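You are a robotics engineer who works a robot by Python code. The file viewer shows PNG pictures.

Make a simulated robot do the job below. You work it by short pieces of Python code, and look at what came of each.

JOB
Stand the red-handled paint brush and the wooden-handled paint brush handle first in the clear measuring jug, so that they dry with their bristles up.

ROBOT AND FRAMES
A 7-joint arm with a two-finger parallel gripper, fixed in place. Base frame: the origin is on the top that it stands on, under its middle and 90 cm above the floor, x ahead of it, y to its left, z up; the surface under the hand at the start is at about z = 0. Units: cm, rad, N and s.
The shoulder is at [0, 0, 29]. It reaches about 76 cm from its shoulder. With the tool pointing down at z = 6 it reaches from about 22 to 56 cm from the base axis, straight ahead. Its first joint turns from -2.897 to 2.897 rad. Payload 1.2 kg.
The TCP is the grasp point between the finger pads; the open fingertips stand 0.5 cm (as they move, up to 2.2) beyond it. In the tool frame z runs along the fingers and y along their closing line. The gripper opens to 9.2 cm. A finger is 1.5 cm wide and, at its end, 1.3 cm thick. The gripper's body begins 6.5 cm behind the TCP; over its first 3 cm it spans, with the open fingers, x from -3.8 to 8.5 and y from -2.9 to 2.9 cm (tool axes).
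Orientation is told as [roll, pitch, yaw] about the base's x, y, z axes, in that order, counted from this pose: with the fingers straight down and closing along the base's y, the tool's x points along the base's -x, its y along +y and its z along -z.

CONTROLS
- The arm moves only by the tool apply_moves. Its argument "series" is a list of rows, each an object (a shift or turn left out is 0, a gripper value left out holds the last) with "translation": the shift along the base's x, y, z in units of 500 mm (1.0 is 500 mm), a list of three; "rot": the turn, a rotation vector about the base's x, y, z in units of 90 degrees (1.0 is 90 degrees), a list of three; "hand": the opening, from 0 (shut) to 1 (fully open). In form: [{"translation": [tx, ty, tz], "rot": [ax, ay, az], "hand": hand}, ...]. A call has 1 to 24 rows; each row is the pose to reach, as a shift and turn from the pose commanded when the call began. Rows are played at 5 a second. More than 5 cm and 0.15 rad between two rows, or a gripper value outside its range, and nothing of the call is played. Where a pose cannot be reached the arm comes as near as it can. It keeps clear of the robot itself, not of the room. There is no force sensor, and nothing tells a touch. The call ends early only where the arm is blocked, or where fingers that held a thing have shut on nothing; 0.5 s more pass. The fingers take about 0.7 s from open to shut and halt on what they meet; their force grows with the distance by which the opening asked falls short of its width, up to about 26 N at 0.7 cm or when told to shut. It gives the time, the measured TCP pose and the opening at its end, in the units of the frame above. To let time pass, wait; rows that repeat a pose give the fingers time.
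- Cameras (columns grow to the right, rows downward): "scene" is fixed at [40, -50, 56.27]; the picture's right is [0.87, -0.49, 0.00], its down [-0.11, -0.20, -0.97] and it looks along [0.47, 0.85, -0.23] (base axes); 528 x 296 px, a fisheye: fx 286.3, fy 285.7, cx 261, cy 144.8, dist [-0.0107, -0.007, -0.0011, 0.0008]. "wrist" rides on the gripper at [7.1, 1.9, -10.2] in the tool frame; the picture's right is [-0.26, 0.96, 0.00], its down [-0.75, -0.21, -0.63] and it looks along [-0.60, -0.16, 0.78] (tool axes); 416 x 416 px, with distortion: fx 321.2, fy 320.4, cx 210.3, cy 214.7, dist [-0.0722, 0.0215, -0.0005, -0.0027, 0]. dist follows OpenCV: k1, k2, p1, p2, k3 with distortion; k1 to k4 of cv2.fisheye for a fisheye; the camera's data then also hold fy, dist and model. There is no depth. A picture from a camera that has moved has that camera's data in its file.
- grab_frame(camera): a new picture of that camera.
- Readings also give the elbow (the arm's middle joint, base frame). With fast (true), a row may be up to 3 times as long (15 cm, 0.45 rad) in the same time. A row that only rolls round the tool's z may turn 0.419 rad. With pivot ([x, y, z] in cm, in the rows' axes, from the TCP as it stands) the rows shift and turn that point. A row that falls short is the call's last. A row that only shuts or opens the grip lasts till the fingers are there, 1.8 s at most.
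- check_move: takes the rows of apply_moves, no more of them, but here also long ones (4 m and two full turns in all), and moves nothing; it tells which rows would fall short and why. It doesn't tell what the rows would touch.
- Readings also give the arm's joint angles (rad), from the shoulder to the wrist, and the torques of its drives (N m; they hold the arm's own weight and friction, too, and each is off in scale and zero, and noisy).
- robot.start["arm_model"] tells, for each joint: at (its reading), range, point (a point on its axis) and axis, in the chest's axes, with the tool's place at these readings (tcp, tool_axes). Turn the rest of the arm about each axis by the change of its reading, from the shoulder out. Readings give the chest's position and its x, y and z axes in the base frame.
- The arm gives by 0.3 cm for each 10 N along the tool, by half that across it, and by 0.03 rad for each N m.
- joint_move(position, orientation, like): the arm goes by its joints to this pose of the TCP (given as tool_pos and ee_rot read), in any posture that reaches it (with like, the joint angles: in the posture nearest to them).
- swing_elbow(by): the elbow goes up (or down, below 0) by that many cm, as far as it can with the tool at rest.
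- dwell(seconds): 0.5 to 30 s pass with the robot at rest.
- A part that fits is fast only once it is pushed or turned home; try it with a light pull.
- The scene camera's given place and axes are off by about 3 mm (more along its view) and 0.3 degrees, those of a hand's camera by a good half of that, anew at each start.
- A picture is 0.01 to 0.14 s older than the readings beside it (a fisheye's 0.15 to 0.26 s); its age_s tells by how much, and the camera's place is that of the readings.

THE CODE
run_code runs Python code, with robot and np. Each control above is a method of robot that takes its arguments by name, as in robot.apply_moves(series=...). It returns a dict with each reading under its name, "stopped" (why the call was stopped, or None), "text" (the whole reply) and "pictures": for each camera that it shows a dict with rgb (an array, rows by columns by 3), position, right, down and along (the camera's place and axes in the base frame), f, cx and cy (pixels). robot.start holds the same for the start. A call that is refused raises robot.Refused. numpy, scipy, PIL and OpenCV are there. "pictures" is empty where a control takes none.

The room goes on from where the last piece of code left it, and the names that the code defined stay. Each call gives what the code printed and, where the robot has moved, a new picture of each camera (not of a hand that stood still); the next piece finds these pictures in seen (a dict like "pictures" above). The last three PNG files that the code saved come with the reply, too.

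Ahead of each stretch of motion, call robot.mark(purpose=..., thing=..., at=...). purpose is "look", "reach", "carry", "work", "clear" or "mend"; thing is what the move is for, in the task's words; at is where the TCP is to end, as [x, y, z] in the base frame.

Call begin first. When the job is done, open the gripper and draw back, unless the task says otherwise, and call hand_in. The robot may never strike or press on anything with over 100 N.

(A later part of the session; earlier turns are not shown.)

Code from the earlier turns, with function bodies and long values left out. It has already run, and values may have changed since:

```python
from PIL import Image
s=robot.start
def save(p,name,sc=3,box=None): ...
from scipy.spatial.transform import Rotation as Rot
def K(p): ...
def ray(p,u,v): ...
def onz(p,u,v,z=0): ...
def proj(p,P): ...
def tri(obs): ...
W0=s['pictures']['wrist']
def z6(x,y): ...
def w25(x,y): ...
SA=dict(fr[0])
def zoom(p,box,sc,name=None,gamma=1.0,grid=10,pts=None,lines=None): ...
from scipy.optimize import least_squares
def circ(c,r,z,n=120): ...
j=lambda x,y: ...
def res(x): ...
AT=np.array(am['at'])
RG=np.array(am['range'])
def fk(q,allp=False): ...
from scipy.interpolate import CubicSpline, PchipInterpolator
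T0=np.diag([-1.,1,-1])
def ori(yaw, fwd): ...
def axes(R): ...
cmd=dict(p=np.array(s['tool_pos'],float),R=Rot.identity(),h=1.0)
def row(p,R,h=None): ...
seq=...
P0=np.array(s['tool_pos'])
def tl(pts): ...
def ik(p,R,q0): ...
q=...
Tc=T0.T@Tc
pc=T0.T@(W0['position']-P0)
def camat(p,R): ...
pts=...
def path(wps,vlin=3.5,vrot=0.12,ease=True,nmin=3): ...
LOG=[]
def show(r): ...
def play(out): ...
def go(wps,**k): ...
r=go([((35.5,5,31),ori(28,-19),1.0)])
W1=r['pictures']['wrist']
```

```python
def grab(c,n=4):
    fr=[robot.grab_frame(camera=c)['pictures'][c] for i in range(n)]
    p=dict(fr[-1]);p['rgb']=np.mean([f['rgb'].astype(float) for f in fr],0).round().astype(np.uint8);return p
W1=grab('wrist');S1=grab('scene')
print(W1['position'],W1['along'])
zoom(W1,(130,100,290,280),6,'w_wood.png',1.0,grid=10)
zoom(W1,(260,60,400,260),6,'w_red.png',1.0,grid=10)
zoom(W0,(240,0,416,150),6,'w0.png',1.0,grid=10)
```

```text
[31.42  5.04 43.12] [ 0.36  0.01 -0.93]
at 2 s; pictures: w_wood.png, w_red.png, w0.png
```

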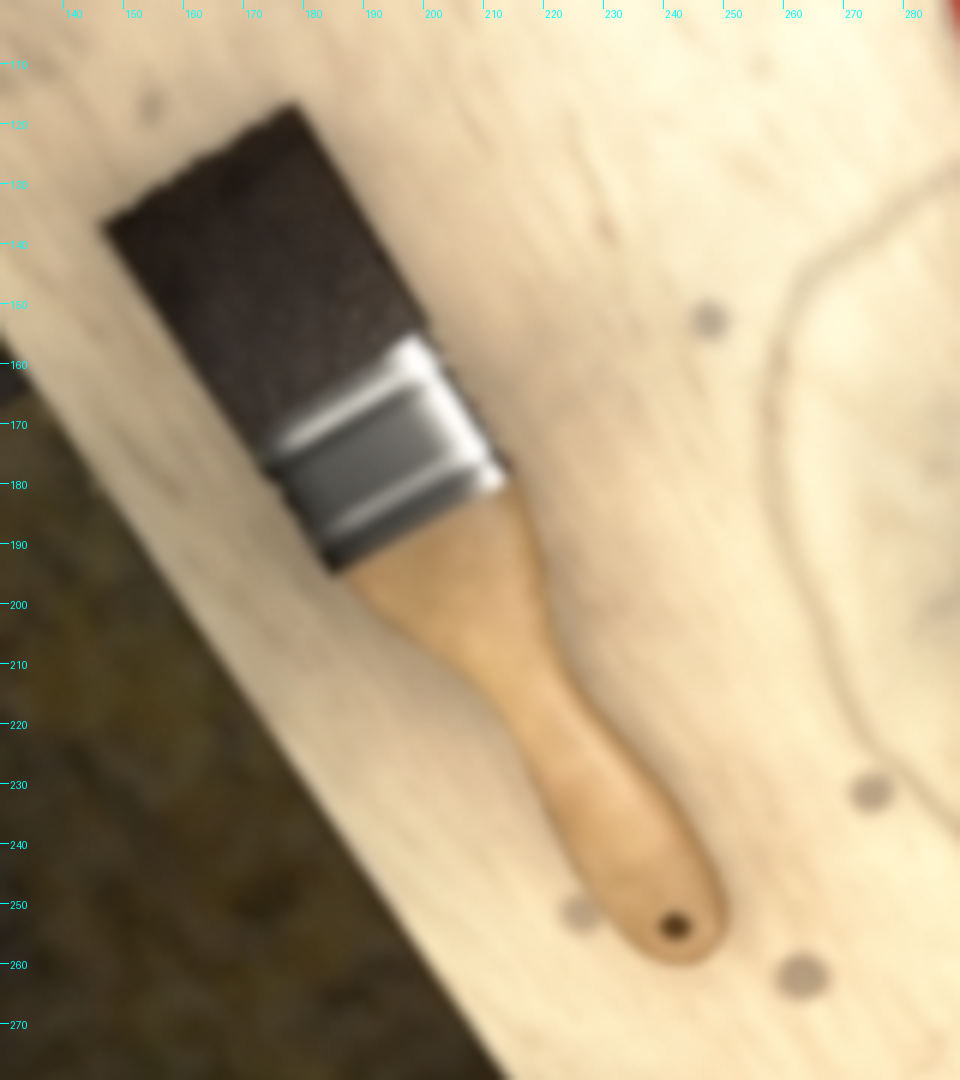

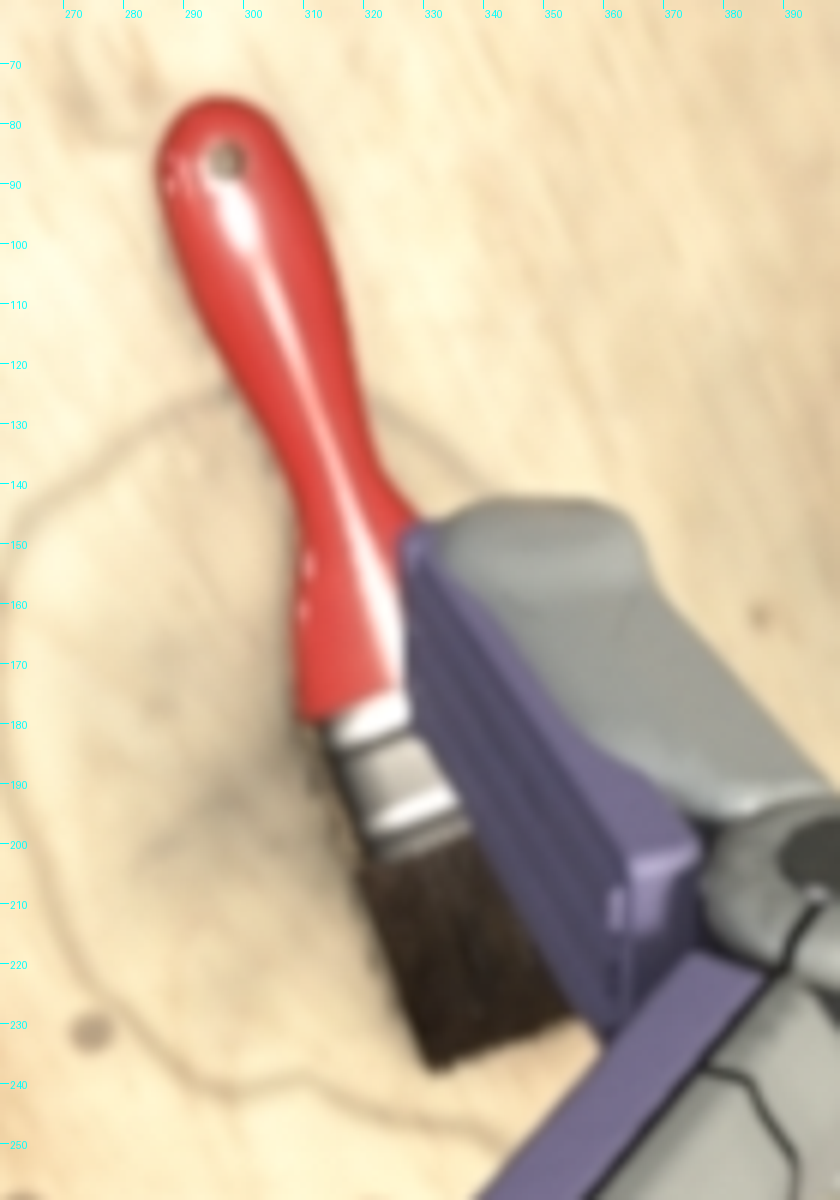

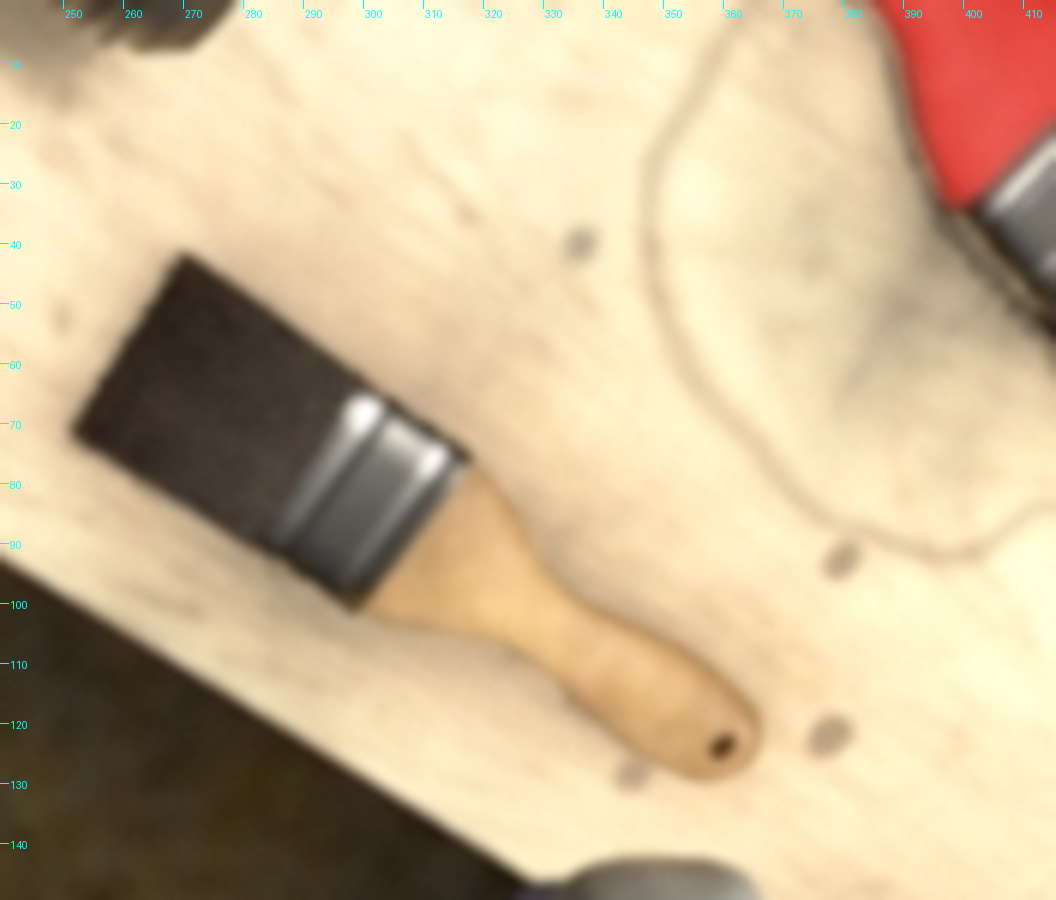

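```python
def Z(box,sc): return lambda x,y:(box[0]+x/sc-.5,box[1]+y/sc-.5)
a=Z((130,100),6);b=Z((260,60),6);c=Z((240,0),6)
M={'s1':((709,321),(581,244)),'s2':((871,792),(841,561)),'s3':((802,977),(830,736)),'s4':((151,105),(62,317)),'hole':((676,926),(722,746)),'b1':((296,100),(183,250)),'b2':((100,226),(68,432)),'f1':((514,478),(472,460)),'f2':((332,577),(354,613))}
for k,(p1,p0) in M.items(): print(k,tri([(W1,*a(*p1)),(W0,*c(*p0))]),onz(W1,*a(*p1)),onz(W0,*c(*p0)))
print('red corner',tri([(W1,*b(302,722)),(W0,*c(953,208))]))
for k,p in dict(end=(212,96),hole=(227,161),neck=(336,480),sh=(298,720),f1=(322,735),f2=(368,865),b1=(432,1072),b2=(575,1018),hl=(157,175),hr=(295,150)).items(): print(k,onz(W1,*b(*p),1.0),onz(W1,*b(*p),1.6))
e=Z((100,250),12)
for k,p in dict(a=(405,350),b=(540,425),c=(635,175),d=(765,222),fl=(490,290),fr=(615,340)).items(): print(k,onz(SA,*e(*p),1.5))
zoom(W1,(100,0,260,100),7,'oth.png',0.7,grid=10)
for z in (0,3,6,9): print(z,[onz(W1,u,v,z) for u,v in ((172,68),(224,35),(200,64),(122,0),(214,0))])
```

```text
s1 (array([37.95,  8.01,  1.02]), [np.float64(0.045258452349472525), np.float64(0.04525845234947611)]) [38.15  8.06  0.  ] [38.17  8.33 -0.  ]
s2 (array([47.64, 14.65,  1.17]), [np.float64(0.01989026388749954), np.float64(0.019890263887489684)]) [48.11 14.91  0.  ] [48.13 15.15  0.  ]
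s3 (array([52.73, 14.5 ,  1.29]), [np.float64(0.020041567198032434), np.float64(0.020041567198006215)]) [53.41 14.79  0.  ] [53.4  15.05  0.  ]
s4 (array([36.44, -4.81,  0.9 ]), [np.float64(0.0158210084515284), np.float64(0.015821008451526366)]) [36.56 -5.02  0.  ] [36.63 -4.75  0.  ]
hole (array([51.7 , 11.02,  2.33]), [np.float64(0.0140260228362018), np.float64(0.014026022836197532)]) [52.88 11.36  0.  ] [52.93 11.88  0.  ]
b1 (array([35.55, -1.67,  1.46]), [np.float64(0.012700101532454336), np.float64(0.012700101532457654)]) [35.7  -1.91  0.  ] [35.84 -1.49  0.  ]
b2 (array([39.06, -5.26,  1.65]), [np.float64(0.06620171639100726), np.float64(0.06620171639099783)]) [39.44 -5.69  0.  ] [39.46 -5.16  0.  ]
f1 (array([42.21,  4.73,  1.96]), [np.float64(0.0223932509102415), np.float64(0.02239325091025219)]) [42.75  4.71  0.  ] [42.86  5.21  0.  ]
f2 (array([45.46,  1.3 ,  2.03]), [np.float64(0.027054367840242094), np.float64(0.027054367840238087)]) [46.18  1.11  0.  ] [46.25  1.67  0.  ]
red corner (array([39.1 , 16.69,  1.92]), [np.float64(0.07896269274068118), np.float64(0.07896269274068682)])
end [27.52 10.98  1.  ] [27.57 10.9   1.6 ]
hole [28.63 11.65  1.  ] [28.67 11.56  1.6 ]
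neck [34.15 15.87  1.  ] [34.11 15.72  1.6 ]
sh [39.33 16.82  1.  ] [39.21 16.65  1.6 ]
f1 [39.51 17.45  1.  ] [39.4  17.27  1.6 ]
f2 [42.12 19.47  1.  ] [41.97 19.27  1.6 ]
b1 [46.58 22.72  1.  ] [46.36 22.46  1.6 ]
b2 [44.4  25.41  1.  ] [44.22 25.12  1.6 ]
hl [29.23 10.37  1.  ] [29.26 10.29  1.6 ]
hr [28.09 12.91  1.  ] [28.14 12.8   1.6 ]
a [36.74 21.26  1.5 ]
b [39.62 17.3   1.5 ]
c [43.87 26.91  1.5 ]
d [46.79 23.67  1.5 ]
fl [39.27 23.1   1.5 ]
fr [42.05 20.05  1.5 ]
0 [array([30.14, -3.94,  0.  ]), array([25.03,  1.51,  0.  ]), array([28.89, -0.6 ,  0.  ]), array([ 23.93, -11.4 ,  -0.  ]), array([21.63, -0.54,  0.  ])]
3 [array([30.23, -3.31,  3.  ]), array([25.48,  1.76,  3.  ]), array([29.07, -0.21,  3.  ]), array([ 24.45, -10.26,   3.  ]), array([22.31, -0.15,  3.  ])]
6 [array([30.32, -2.69,  6.  ]), array([25.92,  2.  ,  6.  ]), array([29.24,  0.19,  6.  ]), array([24.97, -9.11,  6.  ]), array([22.99,  0.24,  6.  ])]
9 [array([30.4 , -2.07,  9.  ]), array([26.36,  2.25,  9.  ]), array([29.42,  0.58,  9.  ]), array([25.49, -7.97,  9.  ]), array([23.67,  0.62,  9.  ])]
at 2 s; pictures: oth.png
```

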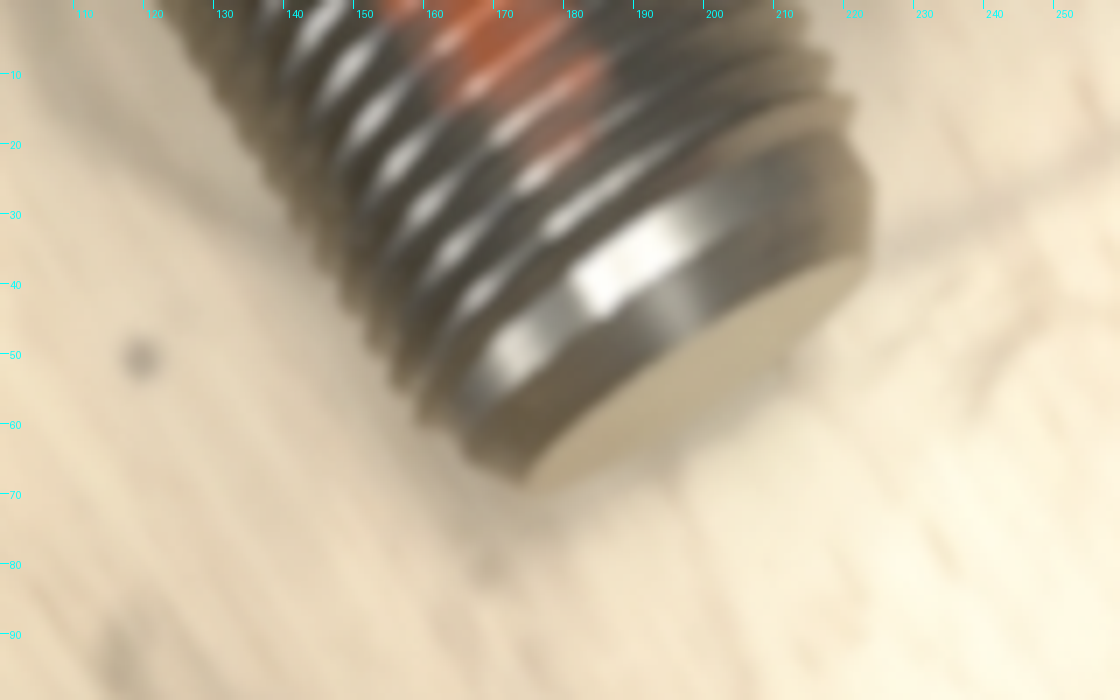

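```python
r=go([((38.6,16.5,18),ori(35,-24),0.85),((39.8,20.0,9.5),ori(36.4,-25),0.76)])
W2=grab('wrist');S2=grab('scene')
zoom(W2,(0,0,416,416),2.6,'w.png',1.0,grid=20)
zoom(S2,(80,190,220,296),8,'s.png',0.7,grid=10)
```

```text
{'stopped': None, 'time': 4.7, 'tool_pos': [39.89, 20.15, 9.58], 'ee_rot': [-0.002, 0.433, 0.633], 'opening': 6.96, 'joint angles': [-0.515, 1.164, -0.096, 0.913, -0.176, 1.492, 0.0], 'joint torques': [0.6, -11.18, 0.01, -3.72, 0.02, 0.41, -0.05], 'elbow': [24.13, 13.15, 37.64]}
rows 10 err [0.09 0.15 0.08] [ 0.03 -0.22 -0.08]
at 5 s; pictures: scene, wrist, w.png, s.png
```

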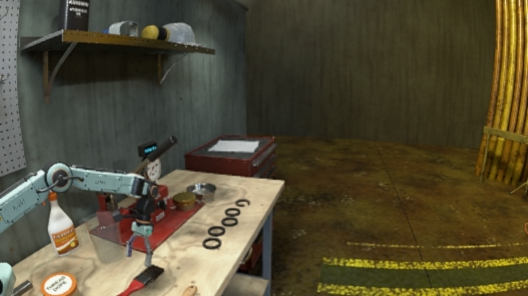

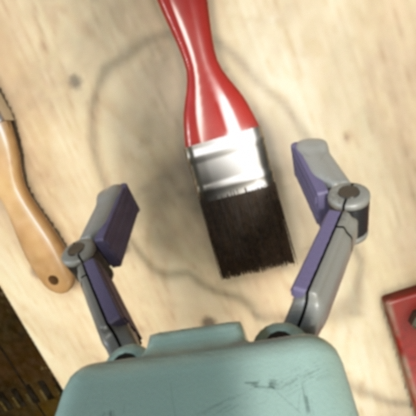

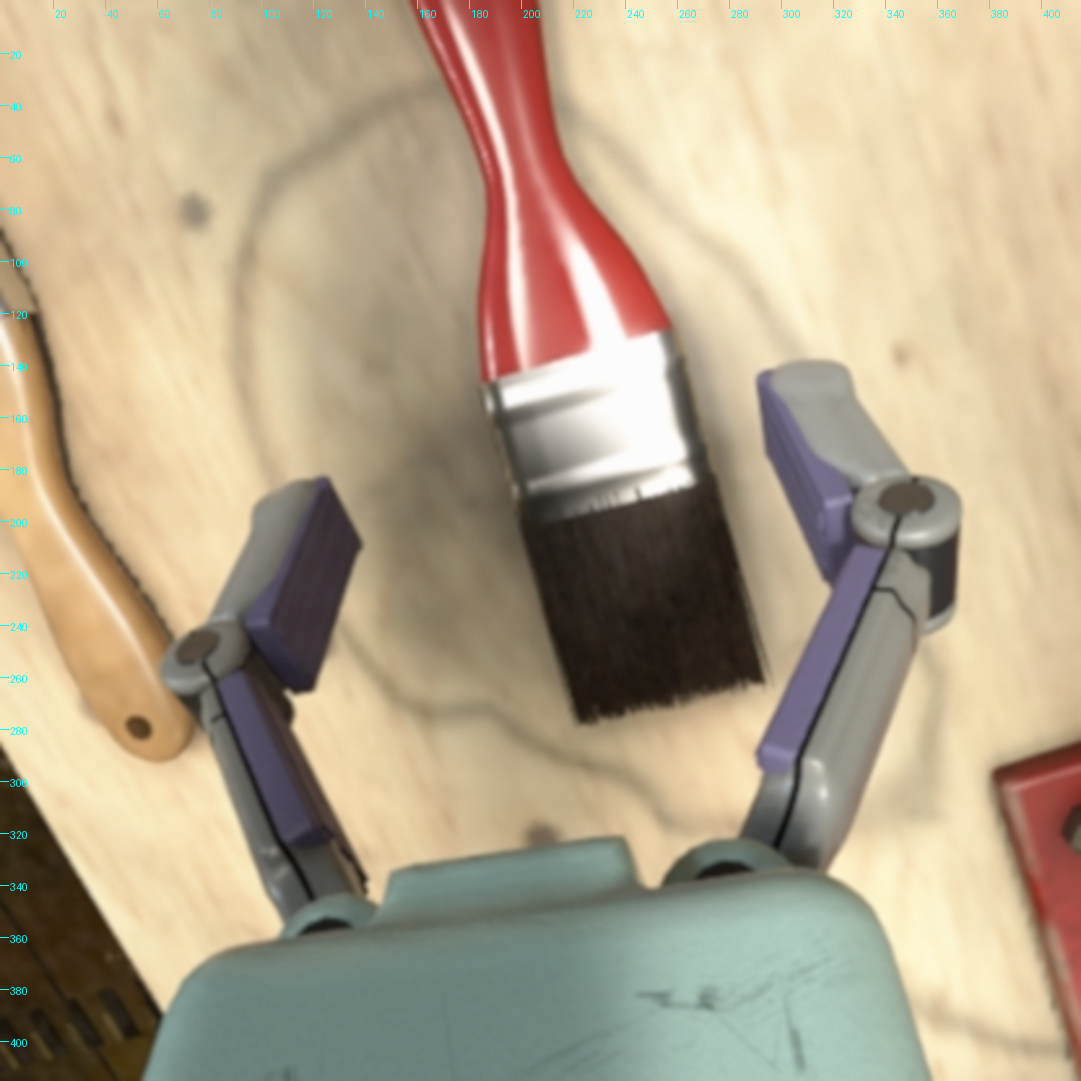

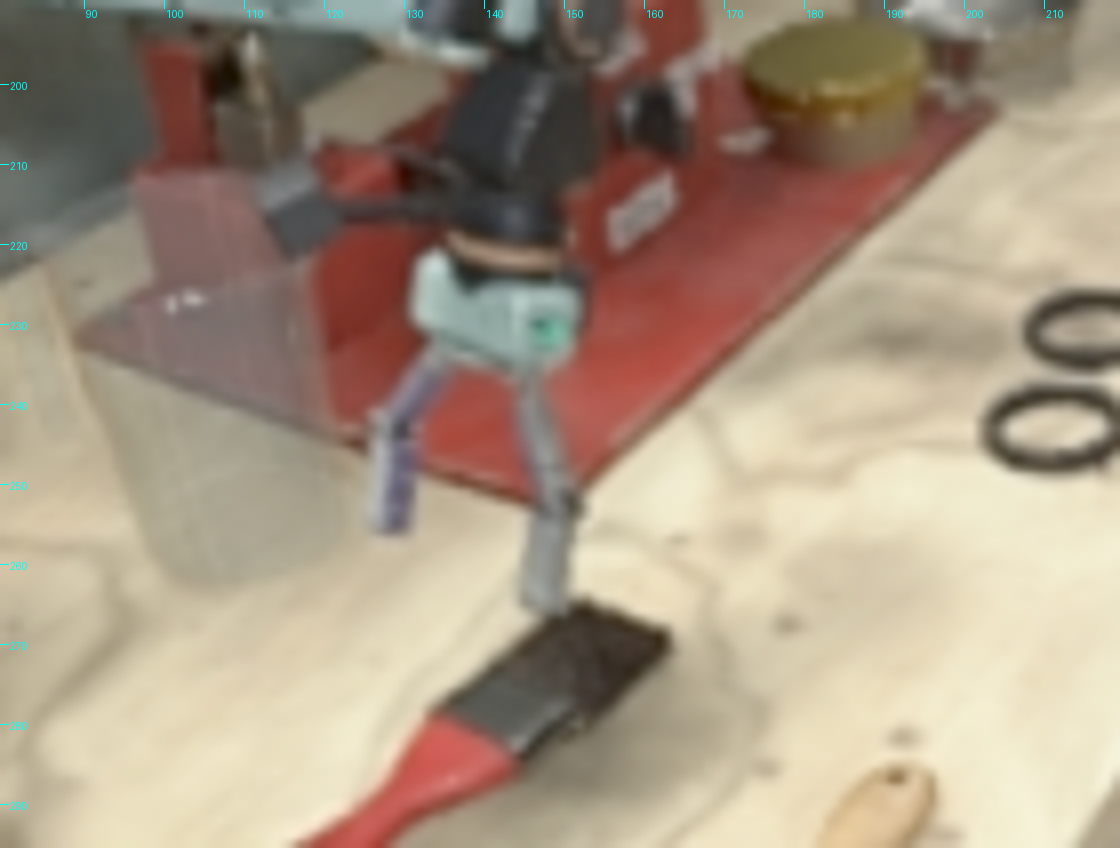

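```python
g=Z((0,0),2.6)
print('s1',tri([(W1,*a(709,321)),(W2,*g(194,212))]),tri([(W0,*c(581,244)),(W2,*g(194,212))]),onz(W2,*g(194,212)))
print('hole',tri([(W1,*a(676,926)),(W2,*g(139,727))]),tri([(W0,*c(722,746)),(W2,*g(139,727))]))
print('red corner',tri([(W1,*b(302,722)),(W2,*g(483,383))]),tri([(W0,*c(953,208)),(W2,*g(483,383))]))
print('bristle corner',tri([(W1,*b(432,1072)),(W2,*g(578,724))]))
for k,p in dict(fr1=(482,385),fl1=(673,327),fr2=(520,525),fl2=(715,472),br=(578,724),bl=(767,683),neck=(528,175),top=(477,0)).items(): print(k,onz(W2,*g(*p),1.0))
def totool(p,r,u,v,axis,val):
    o,d=ray(p,u,v);T=axes(Rot.from_euler('xyz',r['ee_rot']));o=T.T@(o-r['tool_pos']);d=T.T@d
    return o+d*(val-o[axis])/d[axis]
r2=r
for k,p in dict(Ltip=(327,478),Ltip2=(362,545),Rtip=(757,375),Rtipout=(848,367),Lpadend=(268,625),Rpadend=(826,505)).items():
    print(k,totool(W2,r2,*g(*p),1,(-1 if k[0]=='L' else 1)*3.48),totool(W2,r2,*g(*p),0,0.75))
for k,p in dict(Lk=(198,647),Rk=(906,497),Rko=(961,505)).items(): print(k,totool(W2,r2,*g(*p),0,0.85))
for k,p in dict(Ltip=(245,510),Ltip2=(284,565),Rtip=(817,372)).items(): print(k,totool(W0,s,*w25(*p),1,(-1 if k[0]=='L' else 1)*4.6),totool(W0,s,*w25(*p),0,0.75))
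for k,p in dict(Lk=(92,688),Rk=(1005,507)).items(): print(k,totool(W0,s,*w25(*p),0,0.85))
print('root',totool(W2,r2,*g(722,880),0,0.85),totool(W2,r2,*g(325,935),0,0.85))
```

```text
s1 (array([38.28,  8.08, -0.38]), [np.float64(0.0671967552386024), np.float64(0.06719675523860177)]) (array([38.24,  8.31,  0.03]), [np.float64(0.08060976096710014), np.float64(0.0806097609670842)]) [38.32  8.27  0.  ]
hole (array([52.42, 11.24,  1.11]), [np.float64(0.09182693823019271), np.float64(0.09182693823019597)]) (array([52.24, 11.38,  1.41]), [np.float64(0.05443571169579246), np.float64(0.05443571169579867)])
red corner (array([39.43, 17.04,  0.59]), [np.float64(0.0013556434015556328), np.float64(0.0013556434015560438)]) (array([39.32, 17.13,  1.07]), [np.float64(0.05229126689821058), np.float64(0.052291266898209475)])
bristle corner (array([46.72, 22.79,  0.98]), [np.float64(0.13233168092203362), np.float64(0.13233168092203362)])
fr1 [39.43 17.1   1.  ]
fl1 [36.36 20.85  1.  ]
fr2 [42.35 19.3   1.  ]
fl2 [39.13 23.24  1.  ]
br [46.85 22.84  1.  ]
bl [43.63 26.89  1.  ]
neck [34.48 16.32  1.  ]
top [31.39 13.81  1.  ]
Ltip [ 0.96 -3.48  1.19] [ 0.75 -3.66  1.57]
Ltip2 [-0.47 -3.48  1.21] [ 0.75 -2.62 -0.61]
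Rtip [0.78 3.48 1.55] [0.75 3.49 1.61]
Rtipout [ 3.59  3.48 -3.82] [0.75 4.77 1.23]
Lpadend [ 1.03 -3.48 -2.35] [ 0.75 -3.72 -1.99]
Rpadend [ 1.26  3.48 -2.58] [ 0.75  3.62 -1.93]
Lk [ 0.85 -4.62 -2.28]
Rk [ 0.85  4.48 -2.22]
Rko [ 0.85  4.98 -2.57]
Ltip [ 0.59 -4.6   0.46] [ 0.75 -4.44  0.2 ]
Ltip2 [-0.81 -4.6   0.61] [ 0.75 -3.29 -1.54]
Rtip [ 1.16  4.6  -0.32] [0.75 4.78 0.36]
Lk [ 0.85 -5.54 -3.45]
Rk [ 0.85  5.75 -3.46]
root [ 0.85  1.62 -6.57] [ 0.85 -1.83 -6.57]
at 5 s; pictures: none, as the robot has not moved
```

```python
Rg=ori(38.6,-25);Pg=np.array([40.0,20.6,2.17])
out=path([(Pg,Rg,0.76)],vlin=2.5)
out+=[(Pg,Rg,0.76),(Pg,Rg,0.0)]
r=play(out);r3=r
W3=grab('wrist');S3=grab('scene')
zoom(W3,(0,0,416,416),2.6,'w.png',1.0,grid=20)
zoom(S3,(100,220,200,296),11,'s.png',0.7,grid=10)
```

```text
{'stopped': None, 'time': 7.0, 'tool_pos': [40.21, 20.71, 2.31], 'ee_rot': [0.0, 0.437, 0.67], 'opening': 2.64, 'joint angles': [-0.527, 1.367, -0.105, 0.77, -0.169, 1.433, -0.023], 'joint torques': [0.28, -10.42, -0.37, -2.76, -0.01, 0.19, -0.03], 'elbow': [25.17, 14.38, 32.06]}
rows 7 err [0.21 0.11 0.14] [-0.02  0.03 -0.21]
at 7 s; pictures: scene, wrist, w.png, s.png
```

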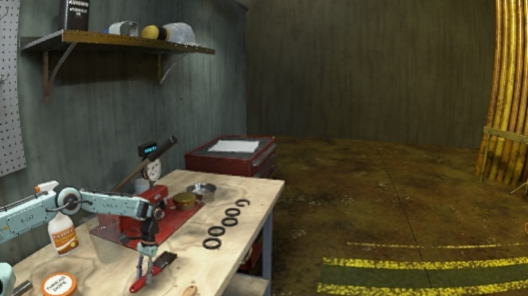

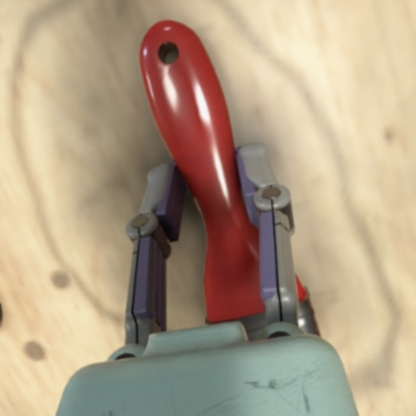

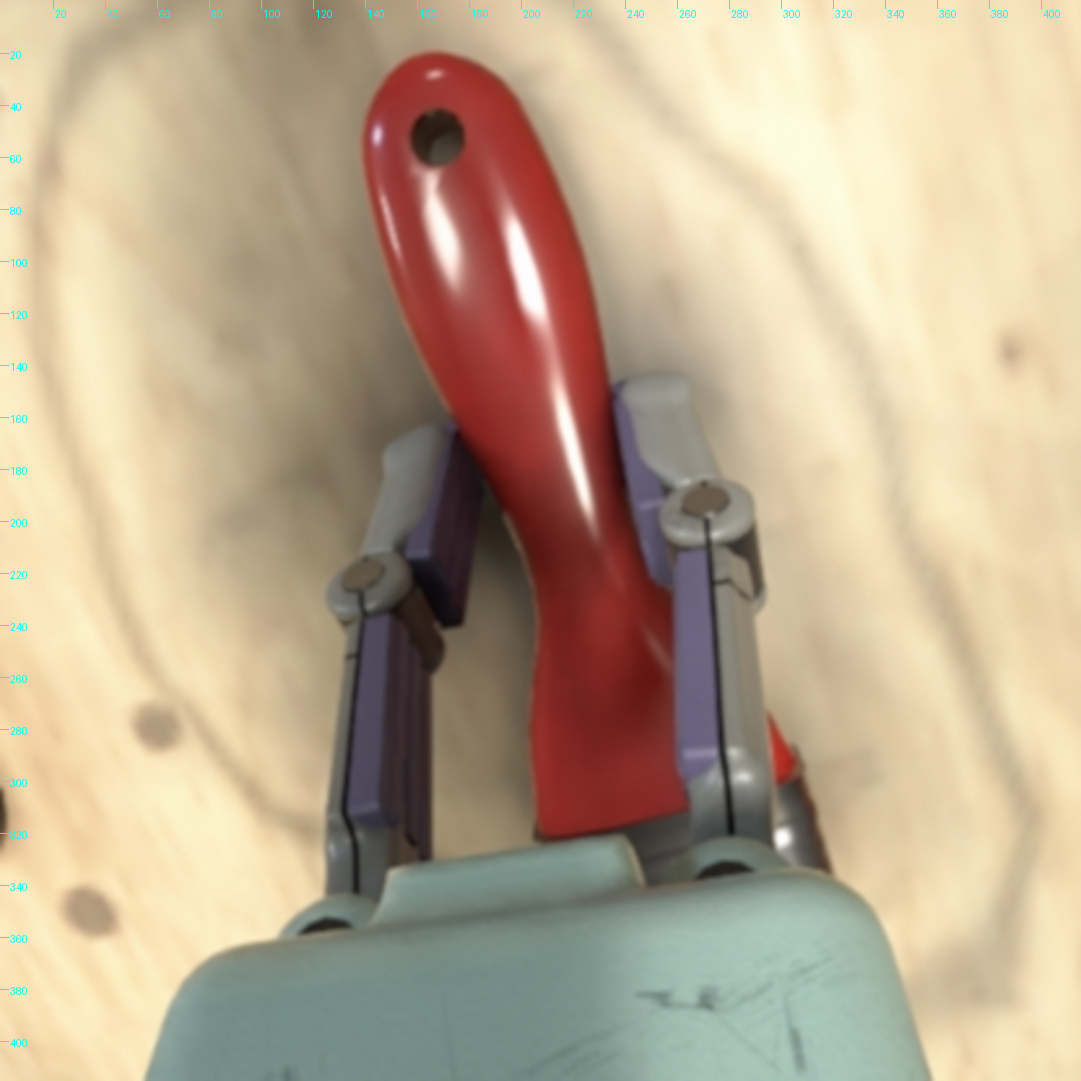

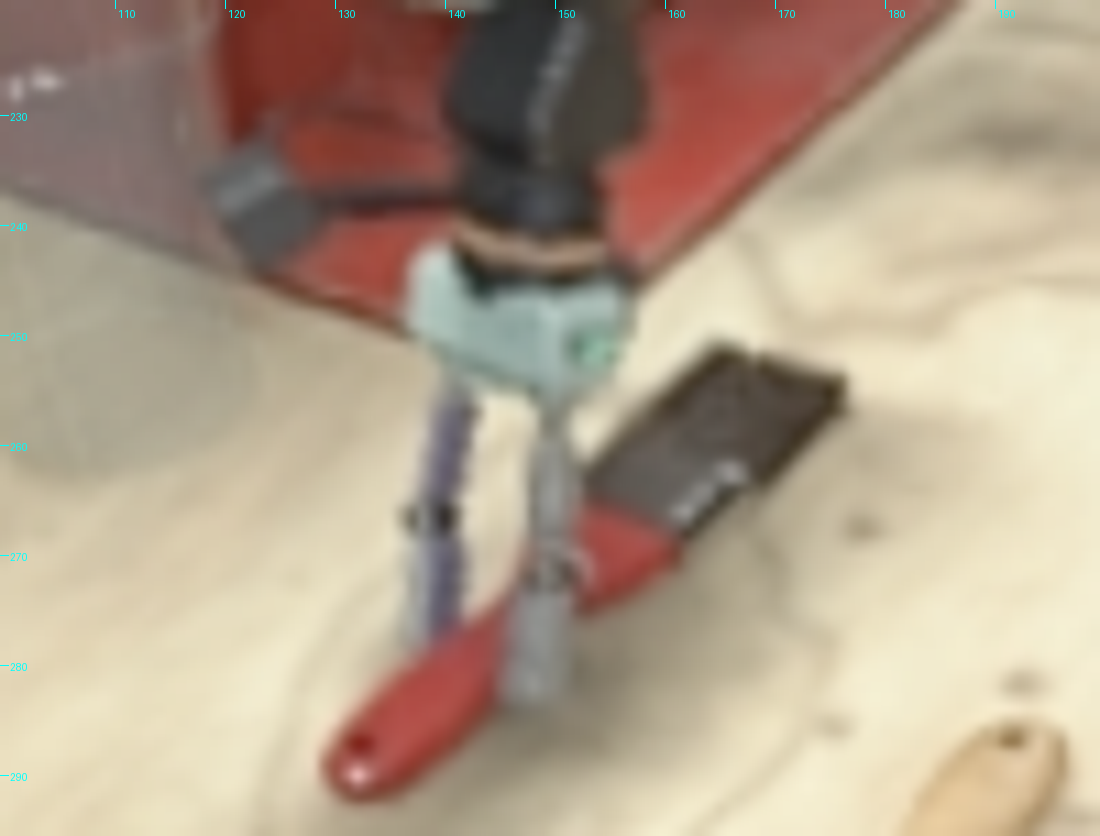

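```python
e3=Z((100,220),11)
print('hole',tri([(W3,*g(438,137)),(S3,*e3(358,745))]),onz(W3,*g(438,137),1.4))
for k,p in dict(end=(430,52),shR=(538,838),shL=(798,765),wl=(380,250),wr=(570,215),nl=(530,570),nr=(645,540)).items(): print(k,onz(W3,*g(*p),0.9))
for k,p in dict(c=(720,342),d=(848,380),b=(682,545),end=(335,790)).items(): print(k,onz(S3,*e3(*p),1.5))
print('spots',onz(W3,*g(157,727)),onz(W3,*g(90,912)),tri([(W1,*a(871,792)),(W3,*g(157,727))]),tri([(W1,*a(802,977)),(W3,*g(90,912))]),tri([(W2,*g(901,354)),(W3,*g(1011,351))]))
for k,p in dict(Ltip=(456,423),Rtip=(613,385)).items(): print(k,totool(W3,r3,*g(*p),0,0.75))
for k,p in dict(Lk=(362,574),Rk=(706,498)).items(): print(k,totool(W3,r3,*g(*p),0,0.85))
print(r3['text'])
Wn=grab('wrist');print(np.abs(Wn['rgb'].astype(float)-W3['rgb']).mean())
zoom(W2,(160,90,320,290),6,'w.png',1.0,grid=10)
```

```text
hole (array([35.79, 16.79,  1.94]), [np.float64(0.0681990249303458), np.float64(0.06819902493035142)]) [35.66 16.62  1.4 ]
end [34.52 15.87  0.9 ]
shR [46.01 22.88  0.9 ]
shL [42.46 26.36  0.9 ]
wl [37.53 16.25  0.9 ]
wr [35.83 18.82  0.9 ]
nl [41.31 20.59  0.9 ]
nr [39.98 22.12  0.9 ]
c [49.48 33.25  1.5 ]
d [52.74 29.76  1.5 ]
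b [46.14 23.32  1.5 ]
end [34.96 15.65  1.5 ]
spots [48.08 15.02  0.  ] [53.38 14.88  0.  ] (array([48.18, 14.95, -0.15]), [np.float64(0.013557330397455014), np.float64(0.013557330397463306)]) (array([53.48, 14.83, -0.11]), [np.float64(0.019412011373287002), np.float64(0.01941201137328589)]) (array([34.62, 26.4 , -0.42]), [np.float64(0.058341095694452366), np.float64(0.0583410956944563)])
Ltip [ 0.75 -1.57  2.86]
Rtip [0.75 1.26 2.85]
Lk [ 0.85 -2.56 -1.11]
Rk [ 0.85  2.28 -1.08]
time: 7.0
tool_pos: [40.21, 20.71, 2.31]
ee_rot: [0.0, 0.437, 0.67]
opening: 2.64
joint angles: [-0.527, 1.367, -0.105, 0.77, -0.169, 1.433, -0.023]
joint torques: [0.28, -10.42, -0.37, -2.76, -0.01, 0.19, -0.03]
elbow: [25.17, 14.38, 32.06]
joints allow a turn about the tool's z of: [4.014, -3.665]
chest position: [0.08, -0.01, 29.06]
chest axes: [[1.0, 0.0, 0.0], [0.0, 1.0, 0.0], [0.0, 0.0, 1.0]]
3.761724528476331
at 7 s; pictures: w.png
```

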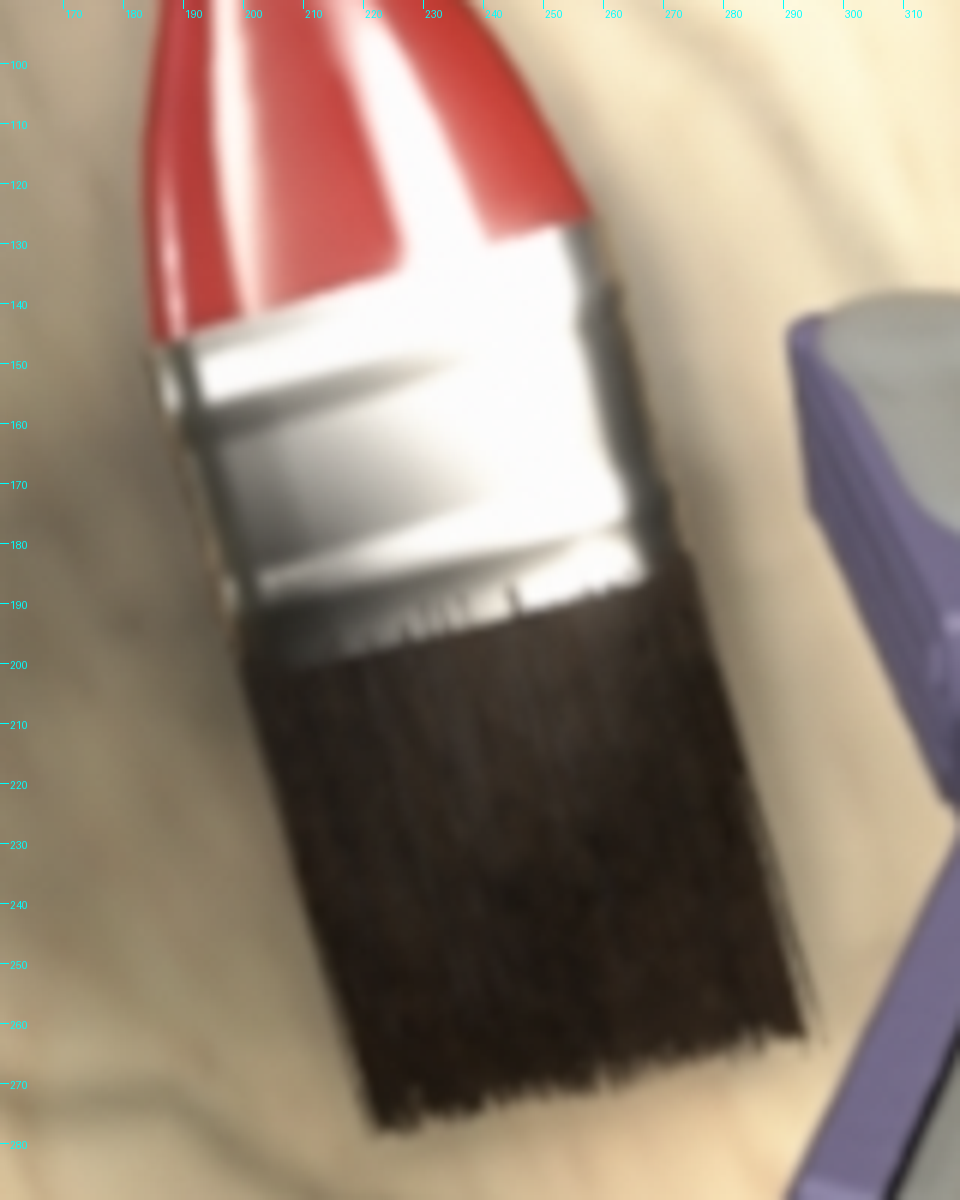

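```python
def tlr(r,pts): return np.array(r['tool_pos'])+np.array(pts,float)@axes(Rot.from_euler('xyz',r['ee_rot'])).T
def fing(r,zt):
    w=r['opening']/2;L=[]
    for sg in (1,-1):
        L.append(tlr(r,[[.75,sg*w,zt],[.75,sg*(w+1.3),zt],[-.75,sg*(w+1.3),zt],[-.75,sg*w,zt],[.75,sg*w,zt]]))
    return L
ims=[zoom(S2,(120,235,165,275),14,None,0.8,lines=fing(r2,1.4)),zoom(S3,(120,250,165,290),14,None,0.8,lines=fing(r3,2.2)),zoom(SA,(45,165,90,205),14,None,0.8,lines=fing(s,0.5)),zoom(S1,(88,190,133,230),14,None,0.8,lines=fing(LOG[0],0.5))]
im=Image.new('RGB',(1260,1120))
for i,m in enumerate(ims): im.paste(m,(630*(i%2),560*(i//2)))
im.save('tips.png')
seq=[((43,23.3,4.5),ori(40,-15)),((45.9,26.1,2.5),ori(42,-5)),((44,26,12),ori(48,0)),((36,32,28),ori(70,18)),((30,39,32),ori(90,27)),((30,40,15.2),ori(90,27)),((30,32,21),ori(90,27))]
print(robot.check_move(series=[row(*a_) for a_ in seq])['text'])
q=np.array(r3['joint angles'])
for p,R in seq:
    q,e_=ik(np.array(p,float),R,q);print(p,q,round(e_,2),fk(q,True)[2][[3,5]].ravel())
```

```text
every row is in reach
(43, 23.3, 4.5) [-0.53  1.31 -0.1   0.76 -0.18  1.33 -0.03] 0.0 [24.95 14.36 33.63 46.89 26.56 23.43]
(45.9, 26.1, 2.5) [-0.53  1.39 -0.09  0.65 -0.18  1.19 -0.05] 0.0 [25.16 14.54 31.41 47.17 27.24 22.03]
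(44, 26, 12) [-0.58  1.01 -0.14  1.06 -0.25  1.06 -0.12] 0.01 [22.13 13.92 41.91 44.01 26.   31.6 ]
(36, 32, 28) [-0.68  0.51 -0.1   1.4  -0.39  0.93 -0.27] 0.0 [13.3  10.29 52.82 33.94 26.31 46.64]
(30, 39, 32) [-0.7   0.49  0.04  1.34 -0.56  0.91 -0.33] 0.0 [12.47 10.55 53.15 30.   30.1  49.46]
(30, 40, 15.2) [-0.79  0.73 -0.05  1.58 -0.41  0.45 -0.56] 0.0 [15.37 15.23 48.54 30.01 31.1  32.66]
(30, 32, 21) [-0.68  0.47 -0.12  1.81 -0.52  0.52 -0.65] 0.0 [12.6   9.69 53.44 30.   23.1  38.46]
at 7 s; pictures: scene, wrist, tips.png
```

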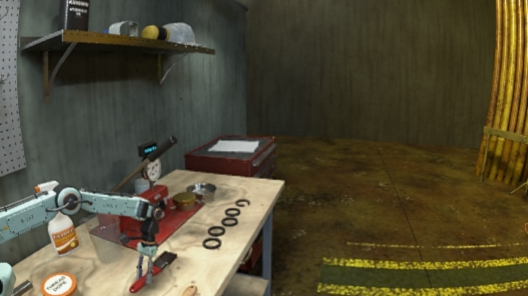

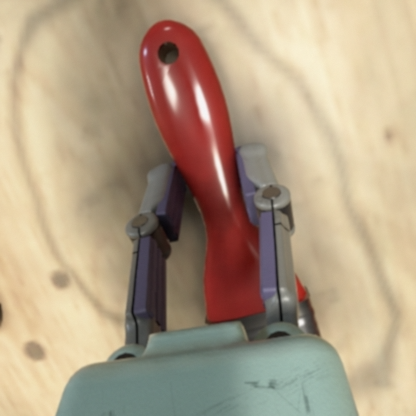

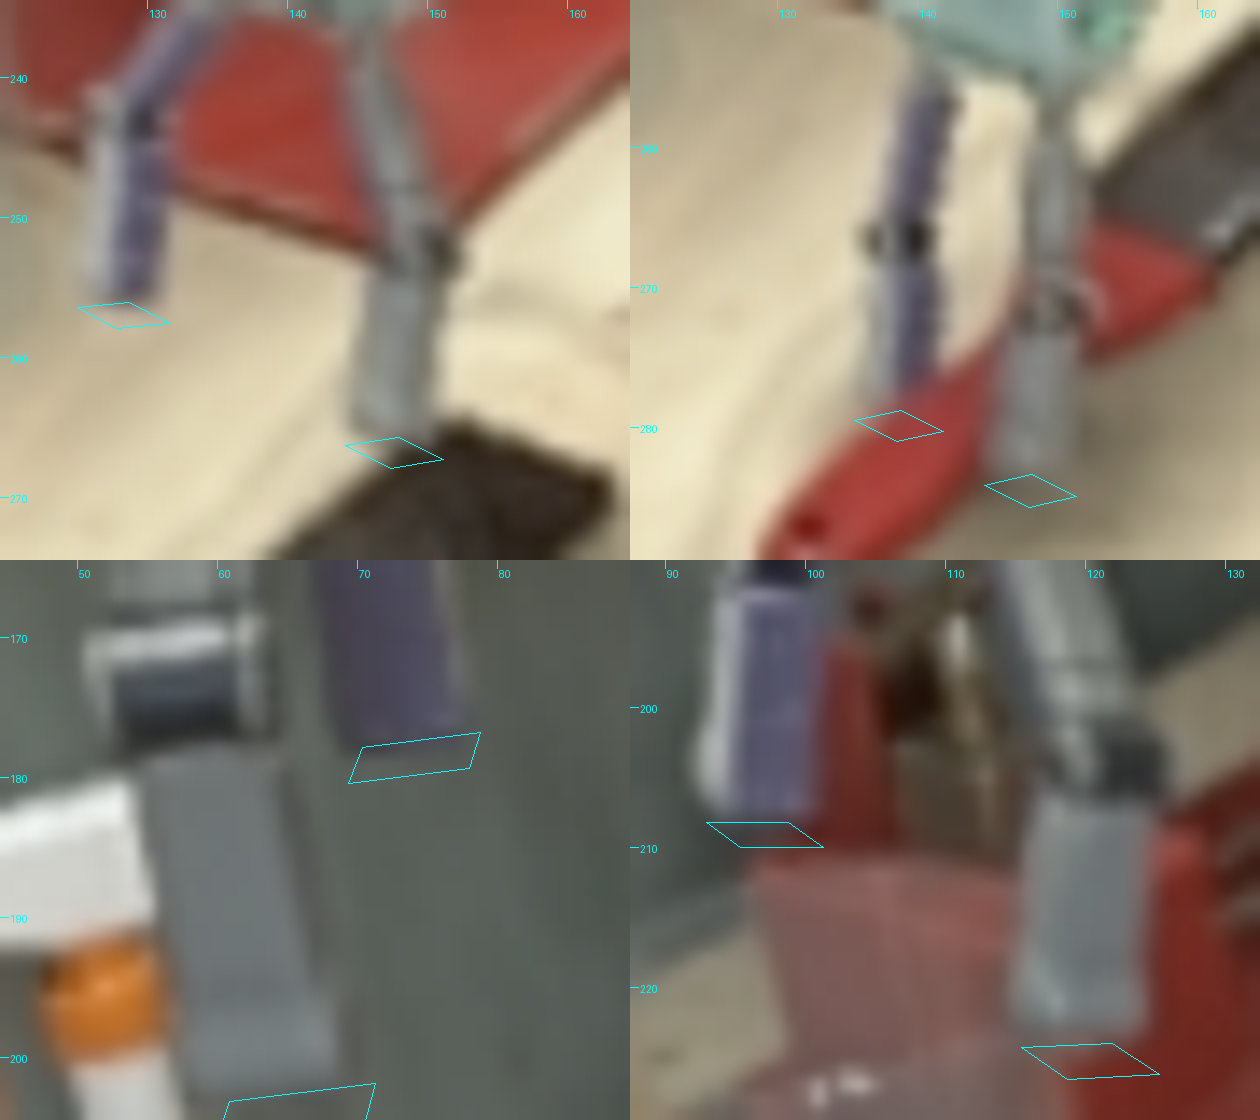

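```python
Rg2=ori(42,-5);Pg2=np.array([45.83,26.06,2.28])
robot.mark(purpose='mend',thing='red-handled paint brush',at=list(map(float,Pg2)))
out=[(Pg,Rg,0.5)];cmd['h']=0.5
out+=path([((41.3,21.8,3.9),ori(39.5,-20),0.72),((44.9,25.2,4.1),ori(41.6,-7),0.78),(Pg2,Rg2,0.78)],vlin=2.5)
r=play(out);r4=r
W4=grab('wrist');S4=grab('scene')
zoom(W4,(0,0,416,416),2.6,'w.png',1.0,grid=20)
```

```text
{'stopped': None, 'time': 9.4, 'tool_pos': [45.83, 26.1, 2.37], 'ee_rot': [-0.002, 0.087, 0.734], 'opening': 6.98, 'joint angles': [-0.536, 1.386, -0.091, 0.653, -0.182, 1.182, -0.052], 'joint torques': [0.19, -12.41, -0.36, -3.4, -0.07, 0.06, -0.03], 'elbow': [25.33, 14.47, 31.38]}
rows 7 err [0.   0.04 0.09] [-0.07 -0.09  0.07]
at 9 s; pictures: scene, wrist, w.png
```

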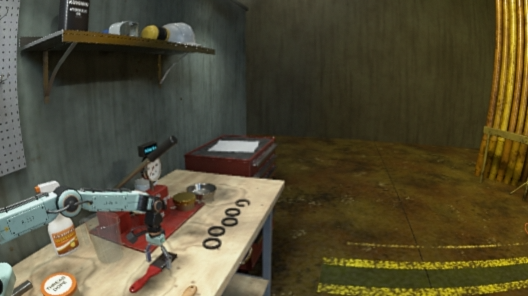

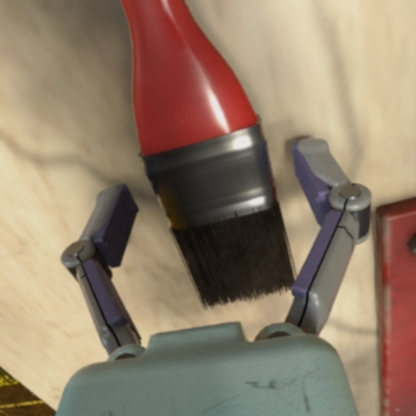

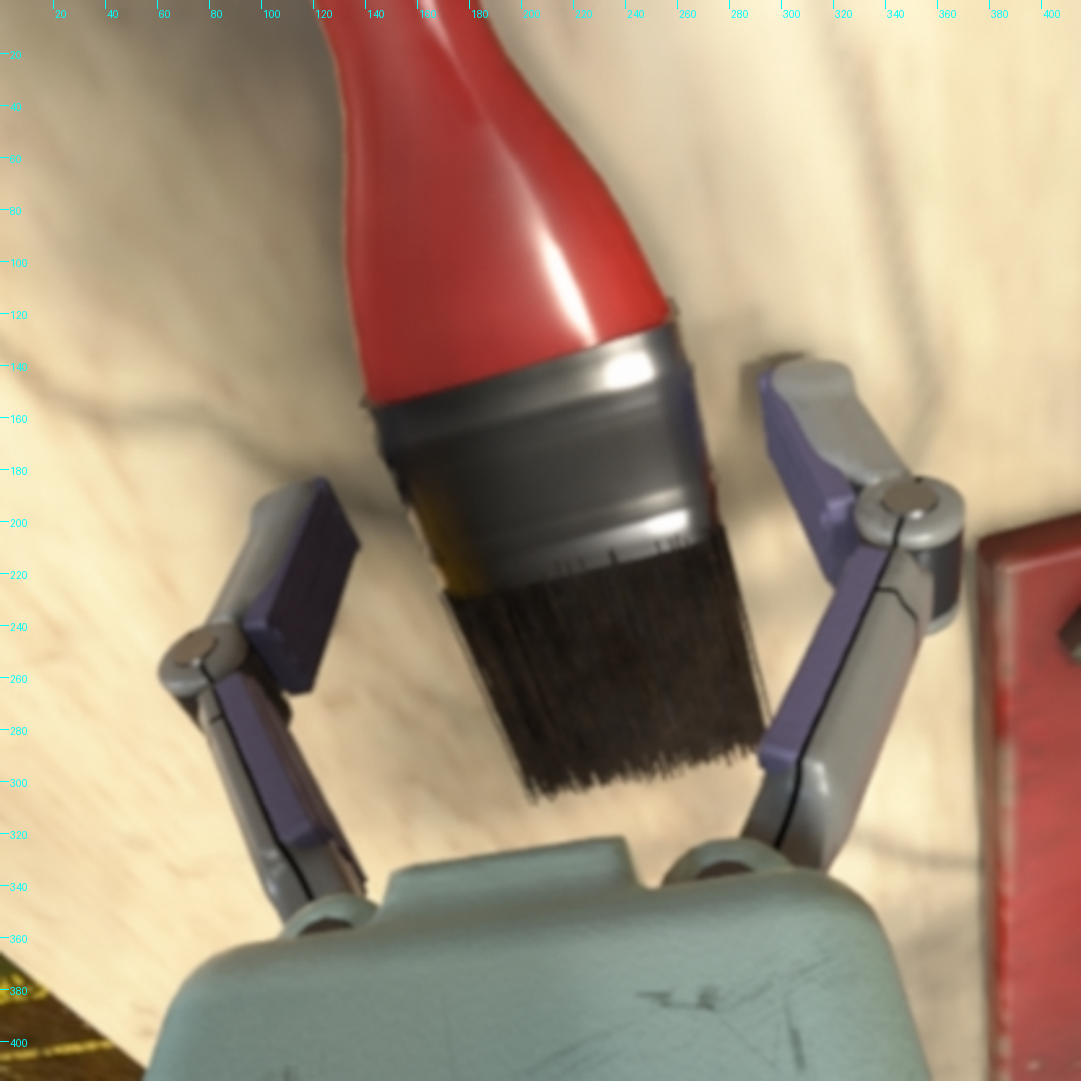

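```python
for k,p in dict(fr1=(362,402),fl1=(675,303),fr2=(443,592),fl2=(724,520),br=(535,803),bl=(772,742)).items(): print(k,onz(W4,*g(*p),0.9),totool(W4,r4,*g(*p),2,1.5))
r=play([(Pg2,Rg2,0.58),(Pg2,Rg2,0.44)]);r5=r
W5=grab('wrist');S5=grab('scene')
zoom(W5,(0,0,416,416),2.6,'w.png',1.0,grid=20)
```

```text
fr1 [46.02 22.92  0.9 ] [ 1.92 -2.43  1.5 ]
fl1 [42.4  26.48  0.9 ] [2.22 2.58 1.5 ]
fr2 [48.86 25.51  0.9 ] [-2.13 -2.54  1.5 ]
fl2 [45.2  29.18  0.9 ] [-1.86  2.72  1.5 ]
br [53.29 29.58  0.9 ] [-8.95 -2.7   1.5 ]
bl [49.25 33.08  0.9 ] [-8.19  2.95  1.5 ]
{'stopped': None, 'time': 10.6, 'tool_pos': [45.83, 26.1, 2.35], 'ee_rot': [-0.002, 0.086, 0.734], 'opening': 5.14, 'joint angles': [-0.536, 1.386, -0.091, 0.654, -0.182, 1.18, -0.052], 'joint torques': [0.35, -12.14, -0.07, -3.49, -0.02, 0.11, -0.03], 'elbow': [25.33, 14.47, 31.38]}
rows 2 err [0.   0.04 0.07] [-0.04 -0.13  0.07]
at 11 s; pictures: scene, wrist, w.png
```

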